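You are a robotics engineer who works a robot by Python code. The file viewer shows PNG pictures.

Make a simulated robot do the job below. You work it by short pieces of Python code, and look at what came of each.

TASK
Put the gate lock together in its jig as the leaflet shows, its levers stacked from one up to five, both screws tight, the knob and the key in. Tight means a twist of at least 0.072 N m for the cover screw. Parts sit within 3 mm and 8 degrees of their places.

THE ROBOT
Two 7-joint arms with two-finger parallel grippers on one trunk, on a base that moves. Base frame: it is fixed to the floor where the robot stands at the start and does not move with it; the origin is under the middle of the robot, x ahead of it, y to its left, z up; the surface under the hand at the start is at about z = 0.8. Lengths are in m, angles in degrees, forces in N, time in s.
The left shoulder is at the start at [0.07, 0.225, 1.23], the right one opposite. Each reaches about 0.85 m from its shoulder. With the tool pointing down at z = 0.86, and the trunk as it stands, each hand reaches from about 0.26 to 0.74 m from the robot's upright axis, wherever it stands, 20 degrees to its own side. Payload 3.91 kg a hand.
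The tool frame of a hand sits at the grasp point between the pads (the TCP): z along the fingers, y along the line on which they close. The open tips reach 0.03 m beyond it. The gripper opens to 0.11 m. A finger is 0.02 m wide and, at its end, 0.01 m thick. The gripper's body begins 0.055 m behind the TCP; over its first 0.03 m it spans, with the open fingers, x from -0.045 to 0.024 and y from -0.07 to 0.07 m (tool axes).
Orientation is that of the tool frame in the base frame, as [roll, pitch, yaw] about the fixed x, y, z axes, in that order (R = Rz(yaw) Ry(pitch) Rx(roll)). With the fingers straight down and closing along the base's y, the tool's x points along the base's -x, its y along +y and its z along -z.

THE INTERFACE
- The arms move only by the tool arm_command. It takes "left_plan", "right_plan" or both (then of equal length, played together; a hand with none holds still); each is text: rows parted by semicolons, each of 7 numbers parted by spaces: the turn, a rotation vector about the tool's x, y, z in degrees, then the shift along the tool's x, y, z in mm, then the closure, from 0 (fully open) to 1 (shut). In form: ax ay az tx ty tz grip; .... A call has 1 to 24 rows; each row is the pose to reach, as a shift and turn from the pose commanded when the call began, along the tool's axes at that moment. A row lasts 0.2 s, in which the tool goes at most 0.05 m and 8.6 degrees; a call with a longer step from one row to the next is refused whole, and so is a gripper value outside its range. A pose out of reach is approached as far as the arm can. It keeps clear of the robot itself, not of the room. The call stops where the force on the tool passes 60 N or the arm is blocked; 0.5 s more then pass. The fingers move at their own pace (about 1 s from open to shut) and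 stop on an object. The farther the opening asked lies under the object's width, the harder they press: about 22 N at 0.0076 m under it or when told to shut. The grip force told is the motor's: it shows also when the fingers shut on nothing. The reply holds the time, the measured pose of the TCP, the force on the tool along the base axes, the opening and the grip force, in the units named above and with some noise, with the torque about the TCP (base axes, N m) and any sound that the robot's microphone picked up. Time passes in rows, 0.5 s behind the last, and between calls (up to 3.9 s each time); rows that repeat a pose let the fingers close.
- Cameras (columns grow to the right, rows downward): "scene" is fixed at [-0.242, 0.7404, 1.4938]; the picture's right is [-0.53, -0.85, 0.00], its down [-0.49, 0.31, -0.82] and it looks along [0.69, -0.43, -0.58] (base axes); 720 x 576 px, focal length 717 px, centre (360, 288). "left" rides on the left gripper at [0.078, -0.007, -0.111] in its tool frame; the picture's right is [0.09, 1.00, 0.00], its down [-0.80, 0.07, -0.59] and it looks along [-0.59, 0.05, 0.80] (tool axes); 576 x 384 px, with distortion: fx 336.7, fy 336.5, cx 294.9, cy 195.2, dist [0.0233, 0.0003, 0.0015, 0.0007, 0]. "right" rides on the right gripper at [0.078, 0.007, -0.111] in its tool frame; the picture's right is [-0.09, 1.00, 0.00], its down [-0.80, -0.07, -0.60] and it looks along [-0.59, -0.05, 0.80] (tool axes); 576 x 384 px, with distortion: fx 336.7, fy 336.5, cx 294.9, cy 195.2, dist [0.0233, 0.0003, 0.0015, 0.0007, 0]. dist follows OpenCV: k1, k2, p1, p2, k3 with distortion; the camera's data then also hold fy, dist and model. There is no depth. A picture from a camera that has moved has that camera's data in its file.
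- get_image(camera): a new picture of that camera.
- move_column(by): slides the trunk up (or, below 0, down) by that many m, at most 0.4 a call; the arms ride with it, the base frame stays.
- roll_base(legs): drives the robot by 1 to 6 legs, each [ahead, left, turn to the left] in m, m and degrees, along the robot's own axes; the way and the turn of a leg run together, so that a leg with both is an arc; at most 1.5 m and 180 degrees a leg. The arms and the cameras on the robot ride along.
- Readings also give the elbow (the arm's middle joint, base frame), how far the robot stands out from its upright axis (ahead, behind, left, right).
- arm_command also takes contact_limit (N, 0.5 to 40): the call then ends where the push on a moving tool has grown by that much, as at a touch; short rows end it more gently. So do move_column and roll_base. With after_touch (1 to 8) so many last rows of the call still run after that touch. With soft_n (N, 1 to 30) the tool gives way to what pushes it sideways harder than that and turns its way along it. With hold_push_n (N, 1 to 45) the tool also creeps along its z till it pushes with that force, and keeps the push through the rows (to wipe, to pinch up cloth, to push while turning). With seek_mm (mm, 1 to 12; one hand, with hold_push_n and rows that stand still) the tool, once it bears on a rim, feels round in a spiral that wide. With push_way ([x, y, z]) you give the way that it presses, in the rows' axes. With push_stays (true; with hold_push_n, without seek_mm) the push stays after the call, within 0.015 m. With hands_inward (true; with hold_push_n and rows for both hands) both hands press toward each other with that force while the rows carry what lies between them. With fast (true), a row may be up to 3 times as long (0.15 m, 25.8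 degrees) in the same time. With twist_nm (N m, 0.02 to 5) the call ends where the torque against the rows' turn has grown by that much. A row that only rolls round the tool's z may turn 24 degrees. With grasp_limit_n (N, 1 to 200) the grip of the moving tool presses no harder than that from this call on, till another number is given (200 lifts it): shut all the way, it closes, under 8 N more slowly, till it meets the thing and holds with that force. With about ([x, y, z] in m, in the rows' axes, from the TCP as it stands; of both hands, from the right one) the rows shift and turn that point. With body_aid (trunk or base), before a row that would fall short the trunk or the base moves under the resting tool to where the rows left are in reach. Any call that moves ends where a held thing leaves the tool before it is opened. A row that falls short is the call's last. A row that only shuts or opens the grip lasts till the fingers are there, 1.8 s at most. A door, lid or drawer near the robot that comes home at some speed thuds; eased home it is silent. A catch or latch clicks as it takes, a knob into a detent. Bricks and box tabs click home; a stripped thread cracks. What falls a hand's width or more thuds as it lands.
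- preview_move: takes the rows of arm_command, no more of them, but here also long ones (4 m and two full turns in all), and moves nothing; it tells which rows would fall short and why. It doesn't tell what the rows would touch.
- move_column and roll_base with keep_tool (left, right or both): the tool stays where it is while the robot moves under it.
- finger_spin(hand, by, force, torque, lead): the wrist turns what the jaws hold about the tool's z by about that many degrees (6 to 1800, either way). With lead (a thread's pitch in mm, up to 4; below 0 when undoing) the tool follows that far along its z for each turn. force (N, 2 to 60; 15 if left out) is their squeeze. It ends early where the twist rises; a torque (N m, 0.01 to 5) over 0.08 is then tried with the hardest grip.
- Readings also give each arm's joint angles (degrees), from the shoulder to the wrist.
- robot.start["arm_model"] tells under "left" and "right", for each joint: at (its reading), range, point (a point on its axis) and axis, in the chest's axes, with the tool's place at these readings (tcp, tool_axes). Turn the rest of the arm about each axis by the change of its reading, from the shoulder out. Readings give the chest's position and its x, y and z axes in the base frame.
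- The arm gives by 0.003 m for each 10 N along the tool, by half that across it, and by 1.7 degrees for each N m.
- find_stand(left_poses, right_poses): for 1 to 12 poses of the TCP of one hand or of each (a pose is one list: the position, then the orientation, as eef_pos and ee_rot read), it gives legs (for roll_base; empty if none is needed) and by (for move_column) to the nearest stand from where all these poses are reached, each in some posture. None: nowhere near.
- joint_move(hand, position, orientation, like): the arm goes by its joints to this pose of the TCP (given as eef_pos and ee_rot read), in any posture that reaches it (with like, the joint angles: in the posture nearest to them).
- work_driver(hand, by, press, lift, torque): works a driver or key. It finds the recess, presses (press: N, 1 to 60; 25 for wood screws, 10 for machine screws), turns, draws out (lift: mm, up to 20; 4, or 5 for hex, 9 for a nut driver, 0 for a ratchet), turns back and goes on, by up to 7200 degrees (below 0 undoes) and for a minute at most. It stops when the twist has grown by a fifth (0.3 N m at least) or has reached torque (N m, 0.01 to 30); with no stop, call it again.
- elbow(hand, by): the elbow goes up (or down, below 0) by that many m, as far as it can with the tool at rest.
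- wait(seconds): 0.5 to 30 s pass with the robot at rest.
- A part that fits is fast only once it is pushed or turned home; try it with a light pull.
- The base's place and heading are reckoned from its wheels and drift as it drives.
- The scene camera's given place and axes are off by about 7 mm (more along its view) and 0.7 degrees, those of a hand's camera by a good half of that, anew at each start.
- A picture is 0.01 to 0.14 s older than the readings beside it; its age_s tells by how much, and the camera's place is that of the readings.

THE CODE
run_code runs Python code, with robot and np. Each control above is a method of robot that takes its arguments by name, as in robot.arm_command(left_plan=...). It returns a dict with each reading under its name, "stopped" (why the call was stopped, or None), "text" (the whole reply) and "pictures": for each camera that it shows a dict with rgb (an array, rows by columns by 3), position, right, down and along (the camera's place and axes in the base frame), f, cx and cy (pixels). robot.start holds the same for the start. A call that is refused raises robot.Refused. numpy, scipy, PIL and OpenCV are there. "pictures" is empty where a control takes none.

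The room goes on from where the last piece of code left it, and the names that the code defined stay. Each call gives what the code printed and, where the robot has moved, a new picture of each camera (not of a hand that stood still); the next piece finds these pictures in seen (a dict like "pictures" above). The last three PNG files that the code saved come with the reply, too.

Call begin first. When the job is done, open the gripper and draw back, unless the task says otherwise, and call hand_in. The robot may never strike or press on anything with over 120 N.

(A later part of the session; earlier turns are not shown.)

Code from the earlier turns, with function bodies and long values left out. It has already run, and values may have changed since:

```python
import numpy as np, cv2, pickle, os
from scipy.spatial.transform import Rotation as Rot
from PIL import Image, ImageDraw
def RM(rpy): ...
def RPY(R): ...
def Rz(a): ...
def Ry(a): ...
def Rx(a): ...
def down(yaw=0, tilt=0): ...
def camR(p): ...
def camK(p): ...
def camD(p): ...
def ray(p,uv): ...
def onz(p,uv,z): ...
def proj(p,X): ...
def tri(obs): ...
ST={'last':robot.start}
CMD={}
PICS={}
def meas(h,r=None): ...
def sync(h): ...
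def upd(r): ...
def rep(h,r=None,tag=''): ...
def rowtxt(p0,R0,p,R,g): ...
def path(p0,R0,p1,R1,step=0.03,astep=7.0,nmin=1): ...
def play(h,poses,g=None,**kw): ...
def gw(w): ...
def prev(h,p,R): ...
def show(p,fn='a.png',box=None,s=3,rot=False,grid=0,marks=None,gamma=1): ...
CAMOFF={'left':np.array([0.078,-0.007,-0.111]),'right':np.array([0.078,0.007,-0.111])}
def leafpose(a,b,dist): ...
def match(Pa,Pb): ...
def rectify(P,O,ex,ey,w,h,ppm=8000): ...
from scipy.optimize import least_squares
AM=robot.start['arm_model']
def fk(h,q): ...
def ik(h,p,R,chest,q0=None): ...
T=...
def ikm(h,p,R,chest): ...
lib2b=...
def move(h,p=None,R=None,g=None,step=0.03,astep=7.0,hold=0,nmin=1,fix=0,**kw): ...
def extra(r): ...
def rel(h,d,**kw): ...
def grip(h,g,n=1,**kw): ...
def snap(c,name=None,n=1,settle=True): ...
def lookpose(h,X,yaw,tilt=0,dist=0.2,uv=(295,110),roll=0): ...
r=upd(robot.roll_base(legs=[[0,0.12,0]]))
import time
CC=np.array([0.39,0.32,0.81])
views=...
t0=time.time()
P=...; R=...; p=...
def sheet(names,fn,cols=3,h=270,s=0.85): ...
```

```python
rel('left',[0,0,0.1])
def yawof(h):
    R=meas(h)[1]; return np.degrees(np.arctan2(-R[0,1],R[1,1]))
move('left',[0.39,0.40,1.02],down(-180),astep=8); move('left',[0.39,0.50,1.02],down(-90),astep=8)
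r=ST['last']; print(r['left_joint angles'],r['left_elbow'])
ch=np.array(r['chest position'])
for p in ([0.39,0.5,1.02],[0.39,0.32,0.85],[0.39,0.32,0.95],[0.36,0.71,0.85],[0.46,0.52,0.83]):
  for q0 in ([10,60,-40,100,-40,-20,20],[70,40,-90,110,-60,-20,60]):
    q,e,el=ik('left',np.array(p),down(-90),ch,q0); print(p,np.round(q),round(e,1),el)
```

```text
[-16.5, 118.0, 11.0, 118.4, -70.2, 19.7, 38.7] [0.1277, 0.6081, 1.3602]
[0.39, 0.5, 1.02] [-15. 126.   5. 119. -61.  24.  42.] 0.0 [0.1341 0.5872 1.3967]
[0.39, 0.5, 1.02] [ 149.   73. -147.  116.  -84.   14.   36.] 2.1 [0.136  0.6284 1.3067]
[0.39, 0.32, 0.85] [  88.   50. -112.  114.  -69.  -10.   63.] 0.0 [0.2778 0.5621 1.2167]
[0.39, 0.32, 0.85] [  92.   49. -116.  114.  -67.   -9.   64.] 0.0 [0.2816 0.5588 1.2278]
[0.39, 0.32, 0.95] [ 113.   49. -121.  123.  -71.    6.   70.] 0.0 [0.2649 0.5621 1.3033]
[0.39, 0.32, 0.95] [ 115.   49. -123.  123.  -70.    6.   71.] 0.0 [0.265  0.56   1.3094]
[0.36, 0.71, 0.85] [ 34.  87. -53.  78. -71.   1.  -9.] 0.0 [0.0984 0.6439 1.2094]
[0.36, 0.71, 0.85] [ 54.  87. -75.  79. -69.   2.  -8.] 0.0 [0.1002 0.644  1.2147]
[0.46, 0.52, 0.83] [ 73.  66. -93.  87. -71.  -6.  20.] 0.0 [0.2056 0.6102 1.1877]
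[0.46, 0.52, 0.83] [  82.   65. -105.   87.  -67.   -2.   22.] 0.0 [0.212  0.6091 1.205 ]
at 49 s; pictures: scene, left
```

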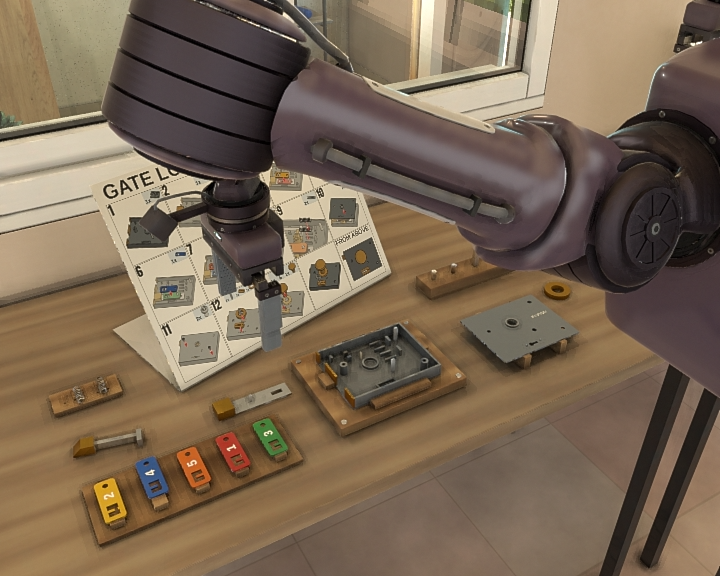

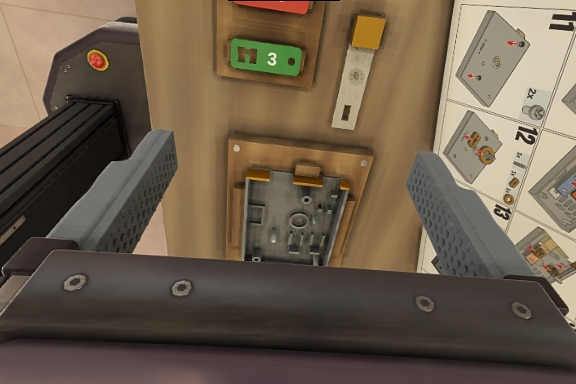

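```python
ch2=ch+[0,0,0.1]
for p in ([0.39,0.5,1.02],[0.39,0.32,0.85],[0.39,0.32,0.95],[0.39,0.32,1.02],[0.36,0.71,0.85],[0.46,0.52,0.83],[0.35,0.09,0.85]):
    q,e,el=ik('left',np.array(p),down(-90),ch2,[60,50,-80,110,-60,-20,60]); print(p,np.round(q),round(e,1),el)
r=upd(robot.move_column(by=0.1,keep_tool='left')); print(r['left_joint angles'],r['left_eef_pos'],r['left_elbow'],r['stopped'])
move('left',[0.39,0.55,0.98],down(-90)); print(ST['last']['left_joint angles'],ST['last']['left_elbow'])
r=upd(robot.elbow(hand='left',by=-0.12)); print(r['left_joint angles'],r['left_eef_pos'],r['left_elbow'],extra(r))
```

```text
[0.39, 0.5, 1.02] [ 100.   79. -110.  112.  -80.   -2.   32.] 0.0 [0.1444 0.6365 1.3361]
[0.39, 0.32, 0.85] [  67.   46. -104.  100.  -62.  -20.   51.] 0.0 [0.2716 0.5496 1.2406]
[0.39, 0.32, 0.95] [  92.   49. -116.  114.  -67.   -9.   64.] 0.0 [0.2816 0.5588 1.3278]
[0.39, 0.32, 1.02] [ 108.   49. -121.  121.  -69.    1.   69.] 0.0 [0.2726 0.5602 1.3862]
[0.36, 0.71, 0.85] [ 45.  77. -79.  67. -56.   4. -10.] 0.0 [0.1336 0.6334 1.2724]
[0.46, 0.52, 0.83] [ 60.  57. -92.  73. -59.  -7.  14.] 0.0 [0.2242 0.5875 1.2412]
[0.35, 0.09, 0.85] [  69.    6. -108.   87.  -68.  -20.   81.] 0.0 [0.348  0.3582 1.2164]
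[-35.6, 117.8, 11.7, 115.5, -56.3, 8.9, 39.8] [0.3909, 0.4998, 1.0189] [0.1708, 0.6088, 1.4366] None
[-39.4, 114.7, 7.4, 107.8, -51.8, 8.3, 31.1] [0.165, 0.6162, 1.4158]
[-59.6, 100.9, 38.8, 105.3, -68.1, -0.1, 23.9] [0.3894, 0.5476, 0.9795] [0.1378, 0.6364, 1.353] ['left hand out of reach, approached as far as the arm can: row 1']
at 54 s; pictures: scene, right, left
```

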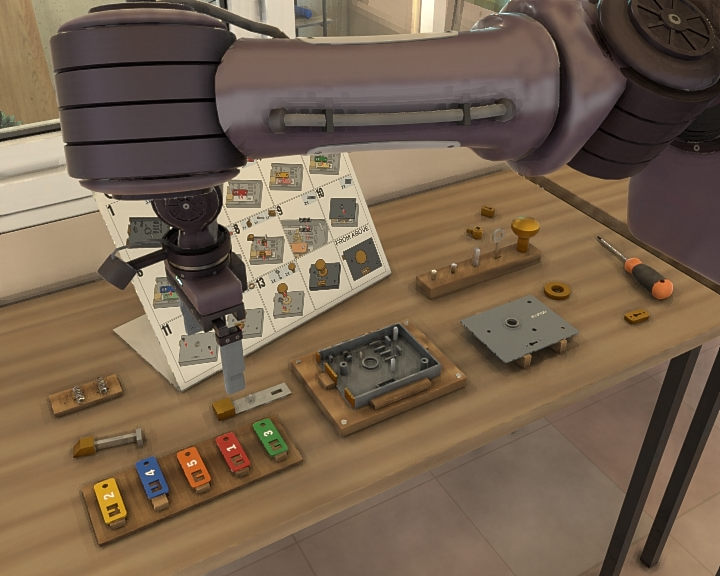

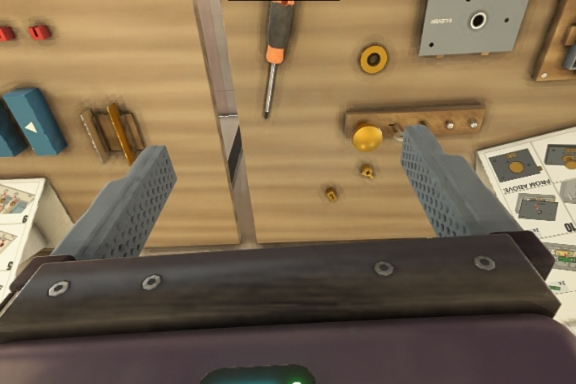

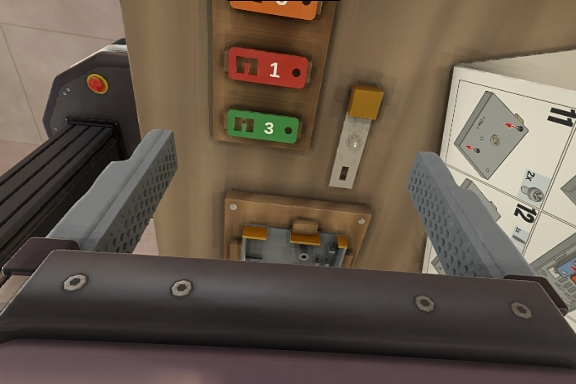

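```python
r=ST['last']; ch=np.array(r['chest position']); q0=np.array(r['left_joint angles'])
pt=np.array([0.39,0.55,0.98]); q1,e,el=ik('left',pt,down(-90),ch,[70,75,-90,105,-70,0,25]); print(q1,e,el)
ps=np.array([fk('left',q0+(q1-q0)*t)[0]+ch for t in np.linspace(0,1,11)]); print(ps)
if e<1 and np.abs(ps-pt).max()<0.09 and ps[:,2].min()>0.93:
    r=upd(robot.joint_move(hand='left',position=list(pt),orientation=list(RPY(down(-90))),like=list(q1))); rep('left'); print(r['left_joint angles'],r['left_elbow'],extra(r))
```

```text
[ 81.1603  82.1904 -96.8394 103.4184 -75.1312  -4.7148  20.692 ] 0.0020486960775069492 [0.1295 0.64   1.3193]
[[0.3879 0.5493 0.9812]
 [0.3793 0.5734 0.9879]
 [0.37   0.5896 0.9903]
 [0.362  0.5975 0.9888]
 [0.3569 0.5979 0.9843]
 [0.3554 0.5921 0.9787]
 [0.3578 0.5822 0.9735]
 [0.3634 0.5705 0.9702]
 [0.3713 0.5596 0.9699]
 [0.3805 0.5521 0.973 ]
 [0.39   0.55   0.98  ]]
 left pos [0.3907, 0.5503, 0.9797] rot [-179.9, 0.1, 90.0] F [0.5, -0.4, 0.2] T [0.0, 0.01, 0.02] w 0.1102 gf 0.0 stop None {}
[73.4, 82.3, -88.9, 103.1, -75.6, -5.5, 20.1] [0.1263, 0.6409, 1.3167] []
at 60 s; pictures: scene
```

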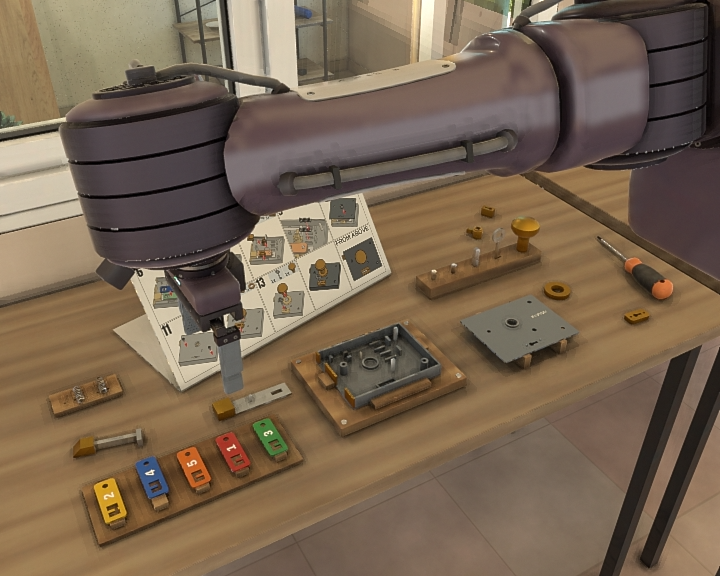

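```python
def look(name,X,y,t=0,d=0.2,ro=0,uv=(295,110),h='left',zmin=0.85,n=2):
    p,R=lookpose(h,X,y,t,d,uv,ro)
    tip=min((p+R@np.array([sx*0.01,sy*0.065,0.03]))[2] for sx in(-1,1) for sy in (-1,1))
    if tip<zmin: p=p+[0,0,zmin-tip]
    sync(h); tx=prev(h,p,R)
    if 'every row is in reach' not in tx: print(name,tx); return None
    move(h,p,R,astep=8); P=snap(h,name,n); print(name,p,P['q'],ST['last']['chest position'])
    return P
LV=np.array([0.36,0.58,0.81])
for i,(y,t,d,ro) in enumerate([(-90,0,.22,0),(-90,25,.22,0),(-135,10,.22,0),(-180,0,.22,0),(-180,25,.22,0),(-180,10,.22,18),(-230,10,.22,0),(-140,10,.25,-15),(-60,10,.22,-15),(0,0,.22,0),(0,25,.22,0),(0,10,.22,18),(0,10,.22,-18),(45,10,.22,0),(0,-15,.27,0)]):
    look('l%d'%i,LV,y,t,d,ro)
sheet(['l%d'%i for i in range(15)],'a.png')
```

```text
l0 [0.3596 0.5845 0.9028] [63.9, 83.9, -94.0, 97.8, -60.6, -6.5, 12.3] [0.0013, 0.1209, 1.3336]
l1 [0.3596 0.5449 0.896 ] [71.0, 68.8, -104.7, 105.1, -76.1, -35.1, 40.3] [0.0015, 0.121, 1.3257]
l2 [0.3515 0.572  0.9022] [70.8, 88.3, -103.7, 109.2, -54.0, -20.0, -28.0] [0.0021, 0.1208, 1.3274]
l3 [0.3645 0.5804 0.9028] [69.2, 83.1, -99.2, 97.5, -60.4, -5.9, -77.0] [0.002, 0.1211, 1.3318]
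l4 [0.3249 0.5804 0.896 ] [59.4, 103.1, -109.3, 115.3, -15.9, -13.7, -90.7] [0.0015, 0.1208, 1.3271]
l5 [0.3491 0.5517 0.8996] [69.4, 82.5, -106.0, 113.7, -56.3, -36.8, -61.8] [0.002, 0.12, 1.3315]
l6 [0.3528 0.5892 0.9022] [68.3, 90.4, -101.9, 99.0, -49.1, 2.2, -133.0] [0.0005, 0.1206, 1.3311]
l7 [0.3355 0.6019 0.9271] [71.7, 103.7, -105.6, 109.9, -39.5, -2.4, -49.0] [0.0009, 0.1205, 1.3249]
l8 [0.3444 0.5582 0.899 ] [69.8, 84.8, -105.2, 113.2, -56.2, -32.8, 52.2] [0.0013, 0.1203, 1.3249]
l9 [0.3555 0.5796 0.9028] [67.9, 85.1, -97.4, 99.8, -61.3, -6.5, 103.5] [0.0012, 0.1204, 1.3249]
l10 [0.3951 0.5796 0.896 ] [77.2, 54.4, -110.0, 62.8, -84.1, 10.9, 98.1] [0.0016, 0.1191, 1.3269]
l11 [0.3709 0.6083 0.8996] [76.6, 73.0, -108.4, 71.2, -69.5, 23.6, 89.1] [0.0016, 0.1209, 1.326]
l12 [0.3709 0.551  0.8996] [81.6, 65.6, -113.3, 96.6, -77.1, -17.1, 121.9] [0.002, 0.1198, 1.3256]
l13 [0.3685 0.588  0.9022] [75.7, 77.5, -104.2, 86.4, -67.9, 6.7, 144.0] [0.001, 0.1212, 1.3267]
l14 [0.3015 0.5779 0.9384] [73.8, 109.9, -106.1, 121.5, -44.2, -12.9, 94.4] [0.0, 0.1217, 1.32]
at 91 s; pictures: scene, left, a.png
```

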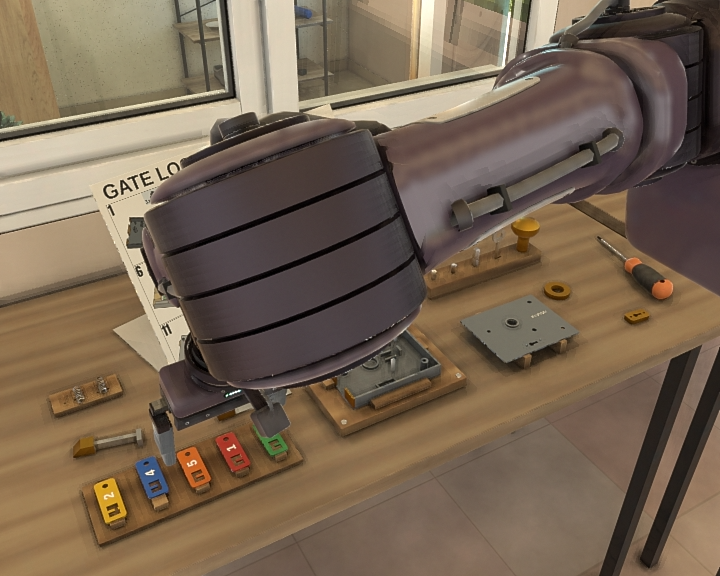

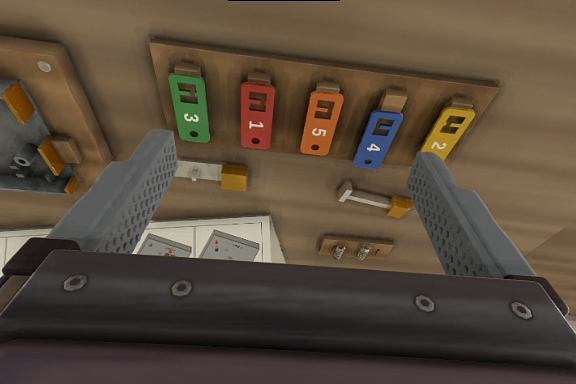

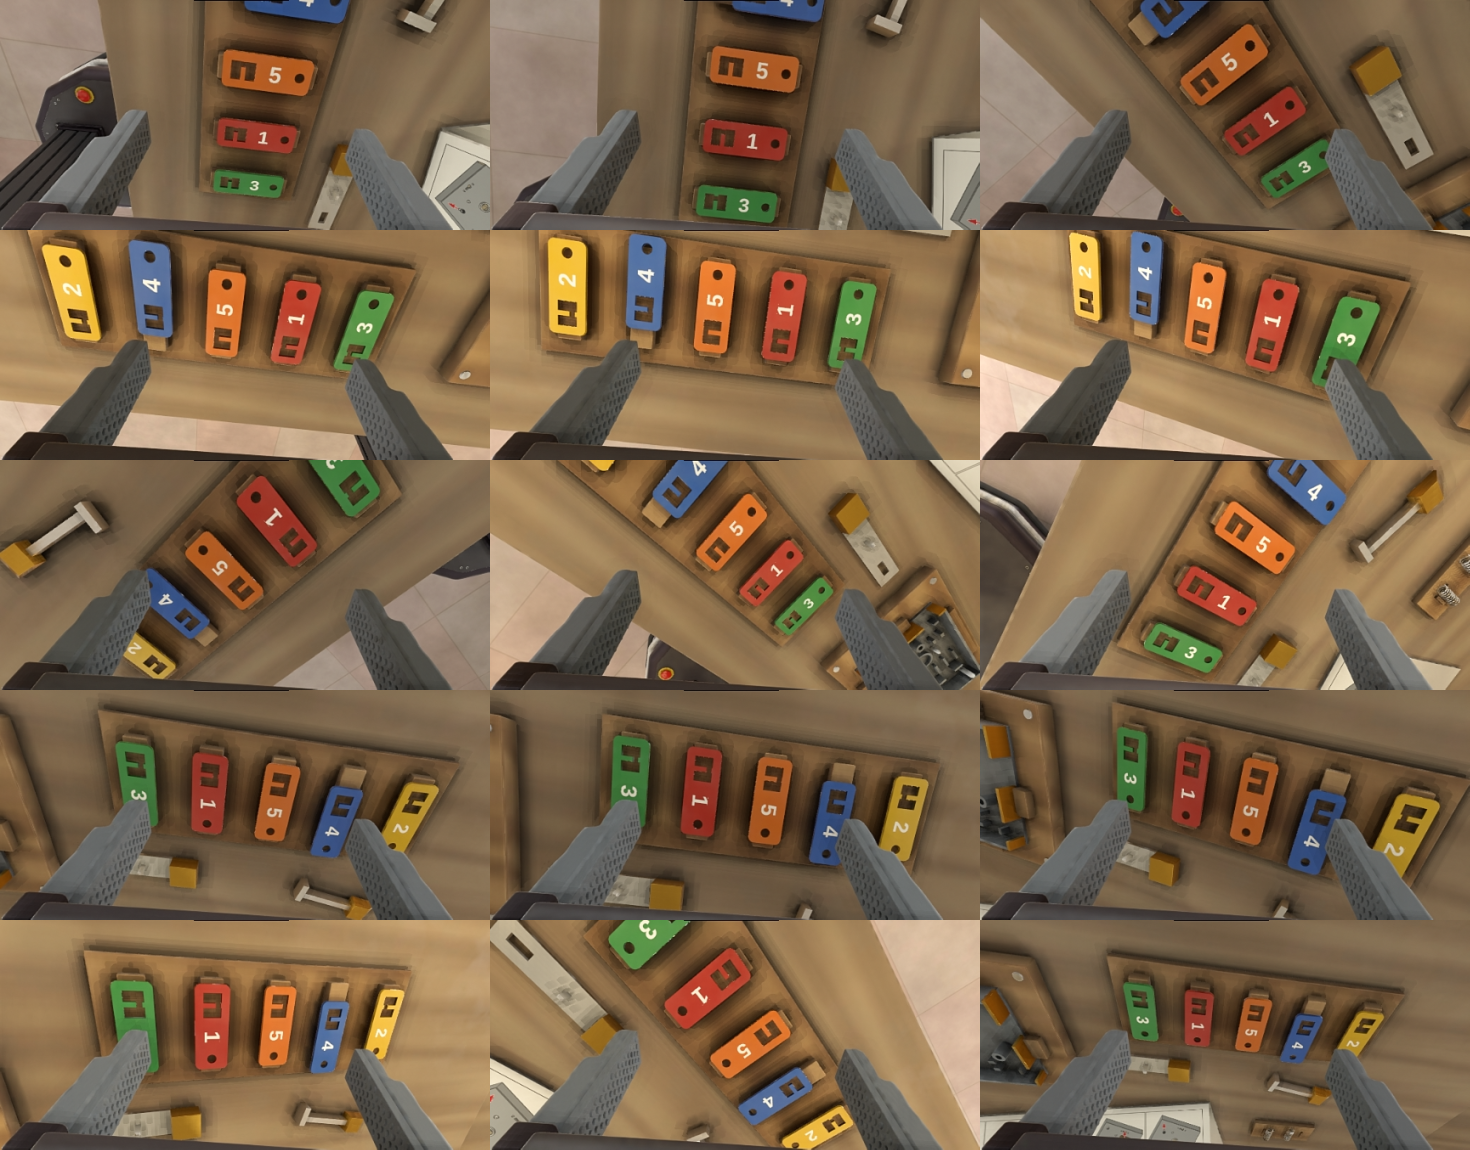

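```python
lib4=r'''
def rectify(P,O,ex,ey,w,h,ppm=8000,mask=False):
    xs=(np.arange(int(round(w*ppm)))+.5)/ppm-w/2; ys=h/2-(np.arange(int(round(h*ppm)))+.5)/ppm
    X=np.array(O)+xs[None,:,None]*np.array(ex)+ys[:,None,None]*np.array(ey)
    uv=proj(P,X.reshape(-1,3)).reshape(len(ys),len(xs),2).astype(np.float32)
    im=cv2.remap(P['rgb'],uv[...,0],uv[...,1],cv2.INTER_CUBIC)
    if mask: return im,cv2.remap(gmask(P),uv[...,0],uv[...,1],cv2.INTER_NEAREST)
    return im
CAL={'left':np.zeros(6),'right':np.zeros(6)}
def cal(P,c=None,dT=None):
    # corrected camera: c = rotation vector (deg, camera axes) and shift (mm, camera axes)
    if 'hand' not in P: return P
    c=CAL[P['hand']] if c is None else c
    Q=dict(P); raw=P.get('raw') or (np.array(P['position']),camR(P))
    U,_,Vt=np.linalg.svd(raw[1]); R0=U@Vt
    R=R0@Rot.from_rotvec(c[:3],degrees=True).as_matrix(); p=raw[0]+R0@c[3:6]/1000
    if dT is not None: R=dT[1]@R; p=dT[1]@p+dT[0]
    Q.update(position=p,right=R[:,0],down=R[:,1],along=R[:,2],raw=raw)
    return Q
def gmask(P):
    m=np.full((384,576),255,np.uint8); m[:3]=0; m[:,:2]=0; m[:,-2:]=0
    if P.get('hand')=='left':
        for pl in ([(0,236),(45,236),(107,158),(128,156),(148,126),(175,126),(180,165),(146,252),(445,268),(403,186),(414,149),(436,149),(460,180),(478,188),(540,274),(576,278),(576,384),(0,384)],):
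            cv2.fillPoly(m,[np.array(pl,np.int32)],0)
    return m
'''
open('lib4.py','w').write(lib4); exec(lib4)
names=['l%d'%i for i in range(15)]
# rough digit places
dig0={3:(PICS['l14'],(190,118)),1:(PICS['l14'],(256,125)),5:(PICS['l14'],(319,133)),4:(PICS['l14'],(373,147)),2:(PICS['l14'],(437,146))}
DG={k:onz(P,uv,0.81) for k,(P,uv) in dig0.items()}; print(DG)
rows=[]
for k in (3,1,5,4,2):
    rows.append(np.hstack([rectify(PICS[n],DG[k],[0,-1,0],[1,0,0],0.034,0.044,2800) for n in names]))
Image.fromarray(np.vstack(rows)).save('a.png')
```

```text
{3: array([0.38  , 0.4979, 0.81  ]), 1: array([0.3818, 0.5513, 0.81  ]), 5: array([0.3851, 0.6042, 0.81  ]), 4: array([0.3963, 0.6534, 0.81  ]), 2: array([0.3895, 0.7077, 0.81  ])}
at 91 s; pictures: a.png
```

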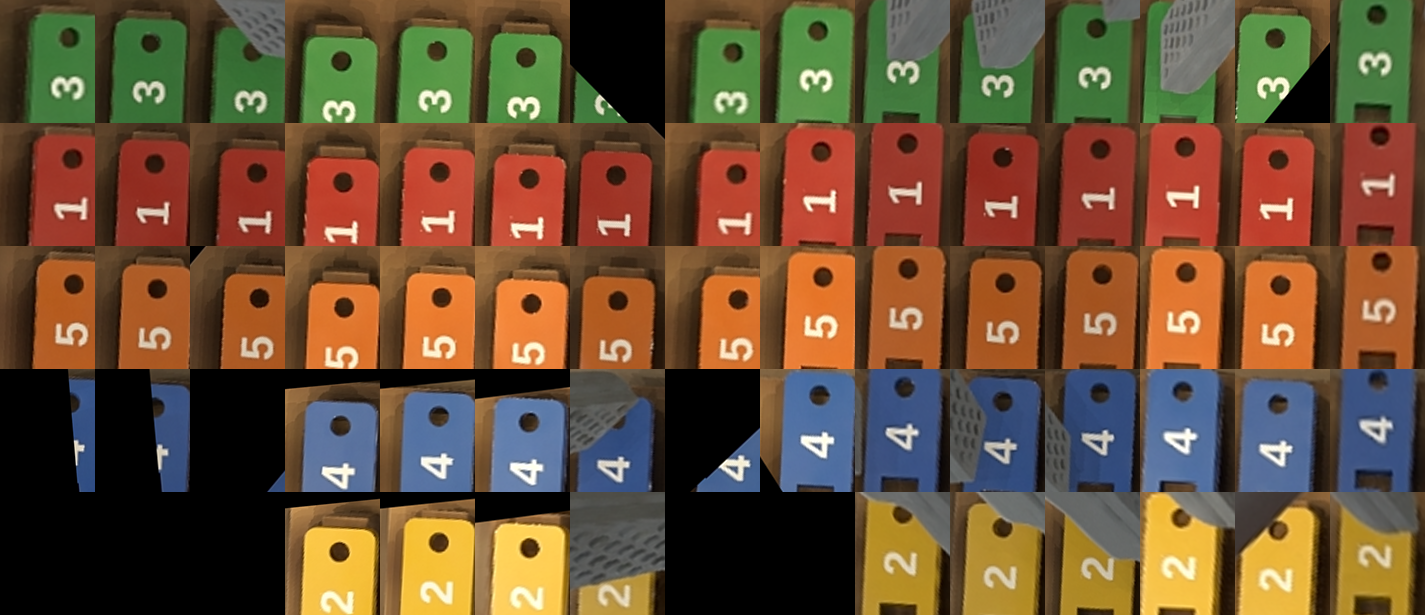

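```python
lib5=r'''
EX=np.array([0,-1.,0]); EY=np.array([1.,0,0])
def gray(a,ch=None):
    a=a.astype(np.float32); return a@np.array([.299,.587,.114],np.float32) if ch is None else a[...,ch].copy()
def track(P,X,tmpl,srch,ppm=5000,ch=None,ex=EX,ey=EY):
    th,tw=tmpl.shape; n=int(srch*ppm)
    im,m=rectify(P,X,ex,ey,(tw+2*n)/ppm,(th+2*n)/ppm,ppm,True)
    c=cv2.matchTemplate(gray(im,ch),tmpl,cv2.TM_CCOEFF_NORMED)
    y,x=np.unravel_index(np.argmax(c),c.shape)
    if x in (0,2*n) or y in (0,2*n) or m[y:y+th,x:x+tw].min()==0: return None
    dx=0.5*(c[y,x-1]-c[y,x+1])/(c[y,x-1]-2*c[y,x]+c[y,x+1]); dy=0.5*(c[y-1,x]-c[y+1,x])/(c[y-1,x]-2*c[y,x]+c[y+1,x])
    Y=X+ex*(x+dx-n)/ppm-ey*(y+dy-n)/ppm
    return proj(P,Y),c[y,x]
def BA(obs,pts,h='left',free=True,fs=0.3):
    keys=sorted({k for n,k,uv in obs},key=str); ix={k:i for i,k in enumerate(keys)}
    byv={}
    for n,k,uv in obs: byv.setdefault(n,[]).append((ix[k],uv))
    byv={n:(np.array([i for i,_ in v]),np.array([u for _,u in v])) for n,v in byv.items()}
    def f(x):
        X=x[6:].reshape(-1,3)/1000; c=x[:6] if free else CAL[h]
        return np.concatenate([(proj(cal(PICS[n],c),X[i])-u).ravel() for n,(i,u) in byv.items()]+[(x[:6]-CAL[h])*1e-3])
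    s=least_squares(f,np.r_[CAL[h],np.array([pts[k] for k in keys]).ravel()*1000],loss='soft_l1',f_scale=fs)
    res=s.fun[:-6].reshape(-1,2); o=0; pv={}
    for n,(i,u) in byv.items(): pv[n]=res[o:o+len(i)]; o+=len(i)
    cov=np.linalg.pinv(s.jac.T@s.jac)*np.mean(res**2)
    return s.x[:6],{k:s.x[6:].reshape(-1,3)[i]/1000 for k,i in ix.items()},pv,np.sqrt(np.diag(cov))
'''
open('lib5.py','w').write(lib5); exec(lib5)
DG={k:onz(P,uv,0.82) for k,(P,uv) in dig0.items()}
refuv={}
for it,sr in enumerate((0.012,0.003,0.002)):
    obs=[]
    for k in DG:
        ch=2 if k==2 else None
        Pr=cal(PICS['l4'])
        if it==0:
            im=rectify(Pr,DG[k],EX,EY,0.03,0.03,5000).min(2).astype(float); w=np.clip(im-140,0,None); yy,xx=np.mgrid[:150,:150]
            Y=DG[k]+EX*((w*xx).sum()/w.sum()-74.5)/5000-EY*((w*yy).sum()/w.sum()-74.5)/5000; refuv[k]=proj(Pr,Y)
        Xr=onz(Pr,refuv[k],DG[k][2]); tm=gray(rectify(Pr,Xr,EX,EY,0.017,0.014,5000),ch)
        for n in names:
            t=track(cal(PICS[n]),Xr,tm,sr,ch=ch)
            if t and t[1]>0.85: obs.append((n,k,t[0]))
    c,DG,pv,sd=BA(obs,DG); CAL['left']=c
    print(len(obs),c,sd[:9],np.sqrt(np.mean(np.vstack(list(pv.values()))**2)))
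print(DG)
for n,v in pv.items(): print(n,len(v),v.mean(0).round(2),v.std(0).round(2))
obsL=obs
```

```text
54 [  0.1886   0.101   -0.6093  -0.5231   2.2519 -19.6024] [ 0.4318  0.572   1.2588  1.571   3.954  18.2346  1.2239  2.7062  0.9549] 0.8137034518957813
54 [ -0.0036   0.1259  -0.4819  -0.7887   4.9576 -34.4068] [ 0.4183  0.5565  1.2196  1.5435  4.3602 20.1072  1.3417  2.9731  0.9429] 0.7919145944364758
49 [ -0.3098   0.0801  -0.477   -0.5946  12.451  -71.7102] [ 0.4302  0.6432  1.2718  2.0403  6.2764 26.4706  1.8402  3.8726  1.2686] 0.6664031185385241
{1: array([0.375 , 0.54  , 0.8194]), 2: array([0.3832, 0.7409, 0.8205]), 3: array([0.3729, 0.4734, 0.819 ]), 4: array([0.3941, 0.6718, 0.8194]), 5: array([0.3775, 0.6077, 0.819 ])}
l0 3 [-0.96  0.07] [0.1  0.15]
l1 3 [1.11 0.74] [0.06 0.36]
l2 3 [ 0.01 -0.01] [0.14 0.1 ]
l3 5 [ 0.47 -0.09] [0.29 0.08]
l4 5 [-0.57  0.94] [0.57 0.31]
l5 5 [-0.49 -0.25] [0.37 0.18]
l6 2 [-0.13 -0.8 ] [0.05 0.06]
l8 4 [0.29 0.78] [0.11 0.5 ]
l9 4 [ 0.48 -1.27] [0.2  0.53]
l10 3 [0.   0.17] [0.49 0.28]
l11 4 [-0.13 -0.61] [0.07 0.23]
l12 4 [ 0.14 -0.54] [0.26 0.39]
l13 3 [-0.46  0.81] [0.12 0.17]
l14 1 [0.8  0.79] [0. 0.]
at 91 s; pictures: none, as the robot has not moved
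```

```python
CAL['left']=np.zeros(6)
for n in ['leaf0','c0','c1','c5','c9']+names:
    P=PICS[n]; p,R=P['tool']; print(n,R.T@(P['position']-p)*1000, Rot.from_matrix(R.T@camR(P)).as_rotvec(degrees=True), P['age_s'])
def BA(obs,pts,h='left',free=True,fs=0.3,prior=np.array([.5,.5,.5,4,4,4])):
    keys=sorted({k for n,k,uv in obs},key=str); ix={k:i for i,k in enumerate(keys)}
    byv={}
    for n,k,uv in obs: byv.setdefault(n,[]).append((ix[k],uv))
    byv={n:(np.array([i for i,_ in v]),np.array([u for _,u in v])) for n,v in byv.items()}
    def f(x):
        X=x[6:].reshape(-1,3)/1000; c=x[:6] if free else CAL[h]
        return np.concatenate([(proj(cal(PICS[n],c),X[i])-u).ravel() for n,(i,u) in byv.items()]+[x[:6]/prior])
    s=least_squares(f,np.r_[CAL[h],np.array([pts[k] for k in keys]).ravel()*1000])
    res=s.fun[:-6].reshape(-1,2); o=0; pv={}
    for n,(i,u) in byv.items(): pv[n]=res[o:o+len(i)]; o+=len(i)
    cov=np.linalg.pinv(s.jac.T@s.jac)*np.mean(res**2)
    return s.x[:6],{k:s.x[6:].reshape(-1,3)[i]/1000 for k,i in ix.items()},pv,np.sqrt(np.diag(cov))
DG={k:onz(P,uv,0.82) for k,(P,uv) in dig0.items()}
c,DG,pv,sd=BA(obsL,DG); print(c,sd[:9],DG)
for n,v in pv.items(): print(n,len(v),v.mean(0).round(2),v.std(0).round(2))
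```

```text
leaf0 [  80.8723   -5.6841 -112.5763] [-29.5327 -27.0854  81.8132] 0.092
c0 [  78.7741   -6.9749 -110.3505] [-29.4293 -26.9021  81.68  ] 0.085
c1 [  77.4348   -5.8503 -111.5453] [-29.5162 -26.9498  81.7962] 0.084
c5 [  79.9063   -7.8938 -111.026 ] [-29.4458 -26.9023  81.7813] 0.081
c9 [  77.0822   -7.3222 -111.1408] [-29.3986 -27.0707  81.8352] 0.078
l0 [  79.7049   -7.4952 -111.8264] [-29.4122 -26.8502  81.8502] 0.089
l1 [  79.3008   -8.4217 -110.4784] [-29.377  -26.914   81.7112] 0.098
l2 [  77.0355   -8.8767 -110.549 ] [-29.657  -26.9317  81.786 ] 0.097
l3 [  77.0948   -7.5157 -111.6065] [-29.4609 -27.0719  81.8678] 0.096
l4 [  76.321    -6.9356 -113.2173] [-29.4724 -26.8086  81.8692] 0.095
l5 [  77.812    -6.916  -109.9536] [-29.632  -27.0229  81.7529] 0.094
l6 [  77.4437   -7.2857 -111.3457] [-29.3824 -26.8635  81.8597] 0.093
l7 [  76.8868   -9.0765 -111.6403] [-29.5343 -26.9748  81.936 ] 0.091
l8 [  80.4127   -7.059  -110.9102] [-29.4067 -26.935   81.7389] 0.09
l9 [  78.8982   -5.7569 -111.1154] [-29.484  -26.9975  81.6138] 0.088
l10 [  78.2504   -5.0362 -111.5756] [-29.3071 -26.8454  81.9483] 0.087
l11 [  78.077    -4.44   -112.9442] [-29.3733 -26.9832  81.8363] 0.087
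l12 [  78.0936   -5.6442 -111.8863] [-29.4637 -26.9517  81.8191] 0.086
l13 [  79.2428   -5.3178 -111.9763] [-29.4454 -26.9747  81.8073] 0.101
l14 [  77.1296   -5.6771 -112.1199] [-29.4089 -26.8982  81.7192] 0.083
[-0.0272 -0.2238 -0.1768  0.3042 -1.928  -6.1053] [0.2066 0.1948 0.3156 0.6497 1.0336 2.8244 0.2829 0.4384 0.5123] {1: array([0.3711, 0.5493, 0.8174]), 2: array([0.3783, 0.7045, 0.8176]), 3: array([0.3692, 0.498 , 0.8169]), 4: array([0.3865, 0.6511, 0.8171]), 5: array([0.3734, 0.6016, 0.8175])}
l0 3 [-0.84  0.24] [0.09 0.11]
l1 3 [1.01 1.45] [0.12 0.19]
l2 3 [ 0.41 -0.44] [0.27 0.34]
l3 5 [ 0.6  -0.05] [0.35 0.14]
l4 5 [-0.77  0.09] [0.68 0.15]
l5 5 [-0.82 -0.45] [0.07 0.11]
l6 2 [0.3  0.01] [0.05 0.07]
l8 4 [0.27 1.2 ] [0.12 0.21]
l9 4 [ 0.56 -0.92] [0.05 0.22]
l10 3 [0.94 0.62] [0.23 0.21]
l11 4 [-0.35 -1.22] [0.24 0.15]
l12 4 [-0.23 -0.87] [0.17 0.34]
l13 3 [-0.51  1.21] [0.04 0.01]
l14 1 [ 0.18 -0.21] [0. 0.]
at 91 s; pictures: none, as the robot has not moved
```

```python
alln=[n for n in PICS if PICS[n].get('hand')=='left' and (n[0] in 'cl') and not n.startswith('leaf')]
offs=np.array([PICS[n]['tool'][1].T@(PICS[n]['position']-PICS[n]['tool'][0]) for n in alln])
Rm=Rot.from_matrix([PICS[n]['tool'][1].T@camR(PICS[n]) for n in alln]).mean().as_matrix(); om=offs.mean(0); print(om,Rm.T)
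for n in alln:
    P=PICS[n]; p,R=P['tool']
    print(n,(P['position']-(p+R@om))*1000, Rot.from_matrix(camR(P)@(R@Rm).T).as_rotvec(degrees=True).round(2))
for n in names:
    Q=dict(PICS[n]); p,R=Q['tool']; C=R@Rm; Q.update(position=p+R@om,right=C[:,0],down=C[:,1],along=C[:,2]); PICS['t'+n]=Q
c,DG2,pv,sd=BA([('t'+n,k,uv) for n,k,uv in obsL],DG); print(c,sd[:9],DG2)
for n,v in pv.items(): print(n,len(v),v.mean(0).round(2),v.std(0).round(2))
```

```text
[ 0.0781 -0.0068 -0.1115] [[ 0.0884  0.9961  0.0002]
 [-0.8011  0.0712 -0.5942]
 [-0.5919  0.0524  0.8043]]
c0 [-0.968  -0.1747 -0.9466] [0.02 0.03 0.14]
c1 [0.6392 0.9491 0.0284] [ 0.05 -0.05  0.03]
c2 [-2.4432  0.3582  0.7352] [-0.03 -0.08 -0.11]
c3 [-0.3558  0.2696  0.517 ] [-0.07  0.02 -0.14]
c5 [-1.0998  1.8248 -0.4877] [ 0.03 -0.02  0.05]
c7 [-1.2726  0.0981  0.0687] [-0.05  0.05 -0.03]
c9 [-0.9969  0.5304 -0.3716] [ 0.08  0.05 -0.06]
c10 [-0.9438  0.0306  0.4937] [ 0.05 -0.03 -0.  ]
c11 [-0.6189  1.8313 -0.3879] [ 0.06 -0.19 -0.08]
c12 [-0.9864  1.7395 -0.2512] [0.03 0.04 0.02]
l0 [-0.6998  1.6248  0.3123] [ 0.09 -0.05 -0.  ]
l1 [-1.6214  1.5464 -0.4292] [0.05 0.   0.12]
l2 [-2.0854  0.866  -1.1204] [-0.2  -0.02  0.03]
l3 [-0.986   0.7214  0.0886] [ 0.03  0.09 -0.08]
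l4 [-2.3123  0.1419  0.8098] [-0.11 -0.08 -0.05]
l5 [-0.0136  0.5969 -1.4698] [-0.09  0.15  0.09]
l6 [-0.008   0.7731 -0.2769] [-0.09 -0.05 -0.02]
l7 [-2.2819  1.0015 -0.6614] [-0.07 -0.02 -0.13]
l8 [-1.2789  2.044  -0.2396] [-0.01  0.02  0.08]
l9 [-0.8208  1.0358 -0.396 ] [-0.05 -0.08  0.18]
l10 [-0.1386  1.7576  0.1314] [-0.03  0.17 -0.09]
l11 [0.1315 2.6791 0.6326] [-0.06  0.01 -0.03]
l12 [0.111  0.9832 0.6964] [ 0.02 -0.01 -0.01]
l13 [-1.7935  0.2802  0.6724] [ 0.01 -0.02  0.  ]
l14 [0.7565 1.112  0.8451] [-0.05  0.04  0.1 ]
[-0.2121  0.104  -0.0515 -0.7193 -3.4267 -1.2742] [0.2161 0.2032 0.3324 0.6612 1.0696 3.0113 0.2923 0.465  0.5217] {1: array([0.3716, 0.5492, 0.8186]), 2: array([0.3787, 0.7002, 0.8186]), 3: array([0.37  , 0.499 , 0.8179]), 4: array([0.3866, 0.648 , 0.8185]), 5: array([0.374 , 0.6   , 0.8183])}
tl0 3 [-0.6  -0.64] [0.07 0.18]
tl1 3 [-0.32 -0.35] [0.23 0.08]
tl2 3 [-0.6   1.04] [0.22 0.16]
tl3 5 [0.04 0.88] [0.18 0.25]
tl4 5 [0.57 1.08] [0.13 0.23]
tl5 5 [ 0.05 -1.29] [0.16 0.41]
tl6 2 [-0.62 -2.15] [0.12 0.05]
tl8 4 [ 0.58 -0.71] [0.08 0.17]
tl9 4 [-0.07 -0.77] [0.25 0.23]
tl10 3 [1.4  0.36] [0.4  0.27]
tl11 4 [-0.19  0.61] [0.46 0.24]
tl12 4 [-0.11  0.67] [0.09 0.12]
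tl13 3 [-0.75 -0.26] [0.14 0.3 ]
tl14 1 [-0.82  1.62] [0. 0.]
at 91 s; pictures: none, as the robot has not moved
```

```python
CAL['left']=np.array([-0.1,0,-0.1,-0.2,-2.7,-3.5])
P0=look('s0',np.array([0.37,0.58,0.818]),0,0,0.19,zmin=0.845)
DGm={k:(DG[k]+DG2[k])/2 for k in DG}
def shift(Pa,Pb,ks=(1,5)):
    # true sideways shift of the camera from Pa to Pb, using Pa's pose for both pictures
    A=cal(Pa); B=dict(A); B['rgb']=Pb['rgb']; out=[]
    for k in ks:
        tm=gray(rectify(A,DGm[k],EX,EY,0.019,0.016,5000)); t=track(B,DGm[k],tm,0.015)
        out.append(-(onz(A,t[0],DGm[k][2])-DGm[k])[:2]*1000)
    return np.mean(out,0)
cmd=np.zeros(3); 
for i,d in enumerate([(0,0,0),(.5,0,0),(.5,0,0),(.5,0,0),(.5,0,0),(2,0,0),(4,0,0),(-1,0,0),(-1,0,0),(-6,0,0),(0,.5,0),(0,.5,0),(0,1,0),(0,4,0),(0,-1,0),(0,-5,0)]):
    d=np.array(d,float); cmd+=d; rel('left',d/1000); P=snap('left',None,1)
    print(cmd[:2],'img',shift(P0,P).round(2),'read',((P['tool'][0]-P0['tool'][0])*1000).round(1),'pic',((P['position']-P0['position'])*1000).round(1),ST['last']['left_ee_rot'],ST['last']['chest position'])
```

```text
s0 [0.3767 0.5806 0.883 ] [72.8, 79.3, -104.0, 93.8, -59.5, -4.9, 103.4] [0.0012, 0.1204, 1.3206]
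[0. 0.] img [-0.22  0.02] read [-0.1  0.1  0.1] pic [-0.2  0.1  0. ] [-180.0, -0.3, 179.8] [0.0011, 0.1204, 1.3206]
[0.5 0. ] img [-0.22  0.04] read [-0.1  0.1  0.1] pic [-0.2  0.1  0. ] [-180.0, -0.3, 179.8] [0.0011, 0.1204, 1.3206]
[1. 0.] img [0.67 0.35] read [ 1.2  1.  -1.2] pic [ 1.7  0.  -2. ] [-180.0, -0.3, 179.8] [0.0011, 0.1204, 1.3206]
[1.5 0. ] img [ 1.01 -0.25] read [ 0.7  0.4 -0.1] pic [ 1.  -0.2 -2.8] [-180.0, -0.3, 179.8] [0.0011, 0.1204, 1.3206]
[2. 0.] img [ 1.01 -0.23] read [ 0.7  0.4 -0.1] pic [ 1.  -0.2 -2.8] [-180.0, -0.3, 179.8] [0.0011, 0.1204, 1.3206]
[4. 0.] img [3.79 0.32] read [4.1 1.8 0.9] pic [ 5.   0.3 -0.9] [-180.0, -0.3, 179.8] [0.0011, 0.1204, 1.3206]
[8. 0.] img [ 7.44 -0.1 ] read [ 7.2  1.  -0.5] pic [ 8.1  0.1 -2.3] [-180.0, -0.3, 179.8] [0.0012, 0.1204, 1.3206]
[7. 0.] img [ 6.86 -0.14] read [ 7.9  1.1 -1. ] pic [ 6.1  0.3 -2. ] [-180.0, -0.3, 179.8] [0.0011, 0.1204, 1.3206]
[6. 0.] img [5.79 0.48] read [6.  0.6 0.1] pic [ 5.3  0.2 -0.9] [-180.0, -0.3, 179.8] [0.0011, 0.1204, 1.3206]
[0. 0.] img [-0.79  0.56] read [-0.4  2.1 -0.6] pic [-0.3  0.8 -0.2] [-180.0, -0.3, 179.8] [0.0011, 0.1204, 1.3206]
[0.  0.5] img [-0.67  0.54] read [-0.3  2.  -0.6] pic [-0.3  0.8 -0.2] [-180.0, -0.3, 179.8] [0.0011, 0.1204, 1.3206]
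[0. 1.] img [-0.69  1.43] read [-0.3  2.9 -0.7] pic [-0.7  1.4 -0.8] [-180.0, -0.3, 179.8] [0.0011, 0.1204, 1.3206]
[0. 2.] img [-0.75  2.8 ] read [-0.4  3.6 -1.1] pic [-2.   2.7 -1. ] [-180.0, -0.3, 179.8] [0.0011, 0.1204, 1.3206]
[0. 6.] img [-1.18  6.  ] read [-0.4  6.1 -1.3] pic [-1.4  5.7 -1.5] [-180.0, -0.3, 179.8] [0.0011, 0.1204, 1.3206]
[0. 5.] img [-0.91  5.45] read [-0.1  5.5 -1.3] pic [-0.2  5.5 -1.3] [-180.0, -0.3, 179.8] [0.0011, 0.1204, 1.3206]
[0. 0.] img [-1.03  0.29] read [-1.5  0.8 -1. ] pic [-1.5  0.6 -0.8] [-180.0, -0.3, 179.8] [0.0011, 0.1204, 1.3206]
at 108 s; pictures: scene, left
```

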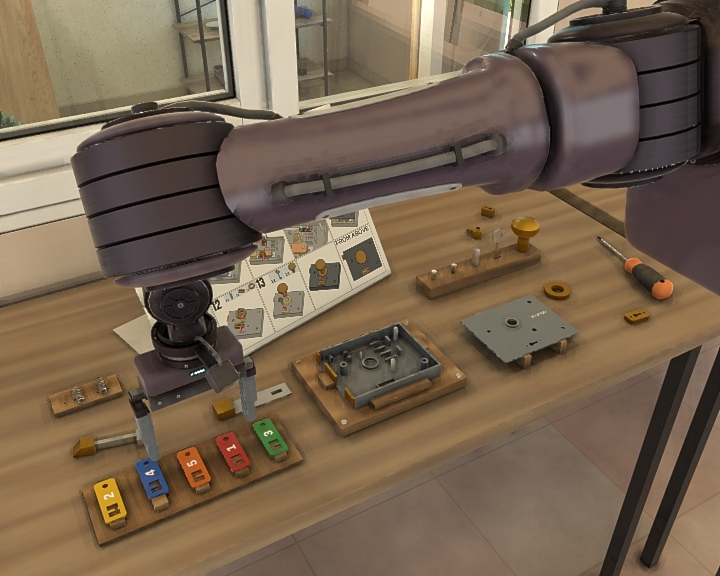

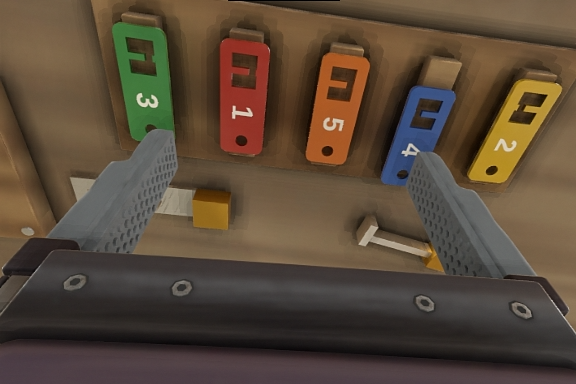

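```python
rel('left',[0,0,0.04])
CC=np.array([0.39,0.32,0.81])
for i,(y,t,d,ro) in enumerate([(0,20,.21,0),(0,0,.30,0),(-45,15,.21,0),(-90,25,.21,0),(-90,15,.28,0),(-90,0,.2,15),(-135,15,.21,0),(-180,25,.21,0),(-180,10,.30,0),(-225,10,.21,0),(-260,15,.21,0)]):
    look('d%d'%i,CC,y,t,d,ro,uv=(295,120),zmin=0.86)
show(PICS['d0'],'a.png',(130,0,470,250),4.4,grid=20)
show(PICS['d7'],'b.png',(130,0,470,250),4.4,grid=20)
show(PICS['d3'],'c.png',(130,0,470,260),4.4,grid=20)
```

```text
d0 [0.412  0.3195 0.8916] [83.7, 34.0, -114.9, 85.5, -73.4, 12.8, 141.0] [0.0029, 0.1203, 1.3206]
d1 [0.3478 0.3163 0.9736] [92.6, 53.5, -111.9, 125.9, -73.1, -10.2, 160.5] [0.0016, 0.1198, 1.3234]
d2 [0.4003 0.309  0.8916] [86.5, 29.9, -119.8, 95.4, -72.8, -0.7, 110.4] [0.0018, 0.1196, 1.3234]
d3 [0.3895 0.2913 0.8914] [90.6, 14.1, -128.3, 98.9, -77.4, -7.6, 85.7] [0.0026, 0.12, 1.3156]
d4 [0.387  0.3154 0.9592] [101.1, 32.1, -123.8, 114.4, -75.3, -5.3, 79.7] [0.0026, 0.1202, 1.3156]
d5 [0.4085 0.3222 0.9058] [94.6, 36.0, -126.2, 96.4, -63.8, 12.7, 58.6] [0.0022, 0.1198, 1.3155]
d6 [0.379  0.3097 0.8916] [91.6, 34.5, -127.8, 115.8, -63.9, -26.2, 34.4] [0.002, 0.1196, 1.315]
d7 [0.3613 0.3205 0.8914] [82.4, 57.3, -127.9, 127.0, -36.7, -49.9, -39.2] [0.0001, 0.1206, 1.3174]
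d8 [0.4032 0.3237 0.9785] [95.4, 55.0, -112.9, 123.1, -68.2, -16.3, -24.8] [0.0002, 0.1207, 1.3174]
d9 [0.3847 0.326  0.8913] [87.6, 55.9, -122.9, 115.7, -48.1, -17.3, -82.1] [0.0002, 0.1207, 1.3169]
d10 [0.3879 0.3349 0.8916] [87.5, 60.7, -123.0, 112.1, -44.1, -5.3, -124.5] [0.0017, 0.1212, 1.3211]
at 133 s; pictures: scene, left, a.png, b.png, c.png
```

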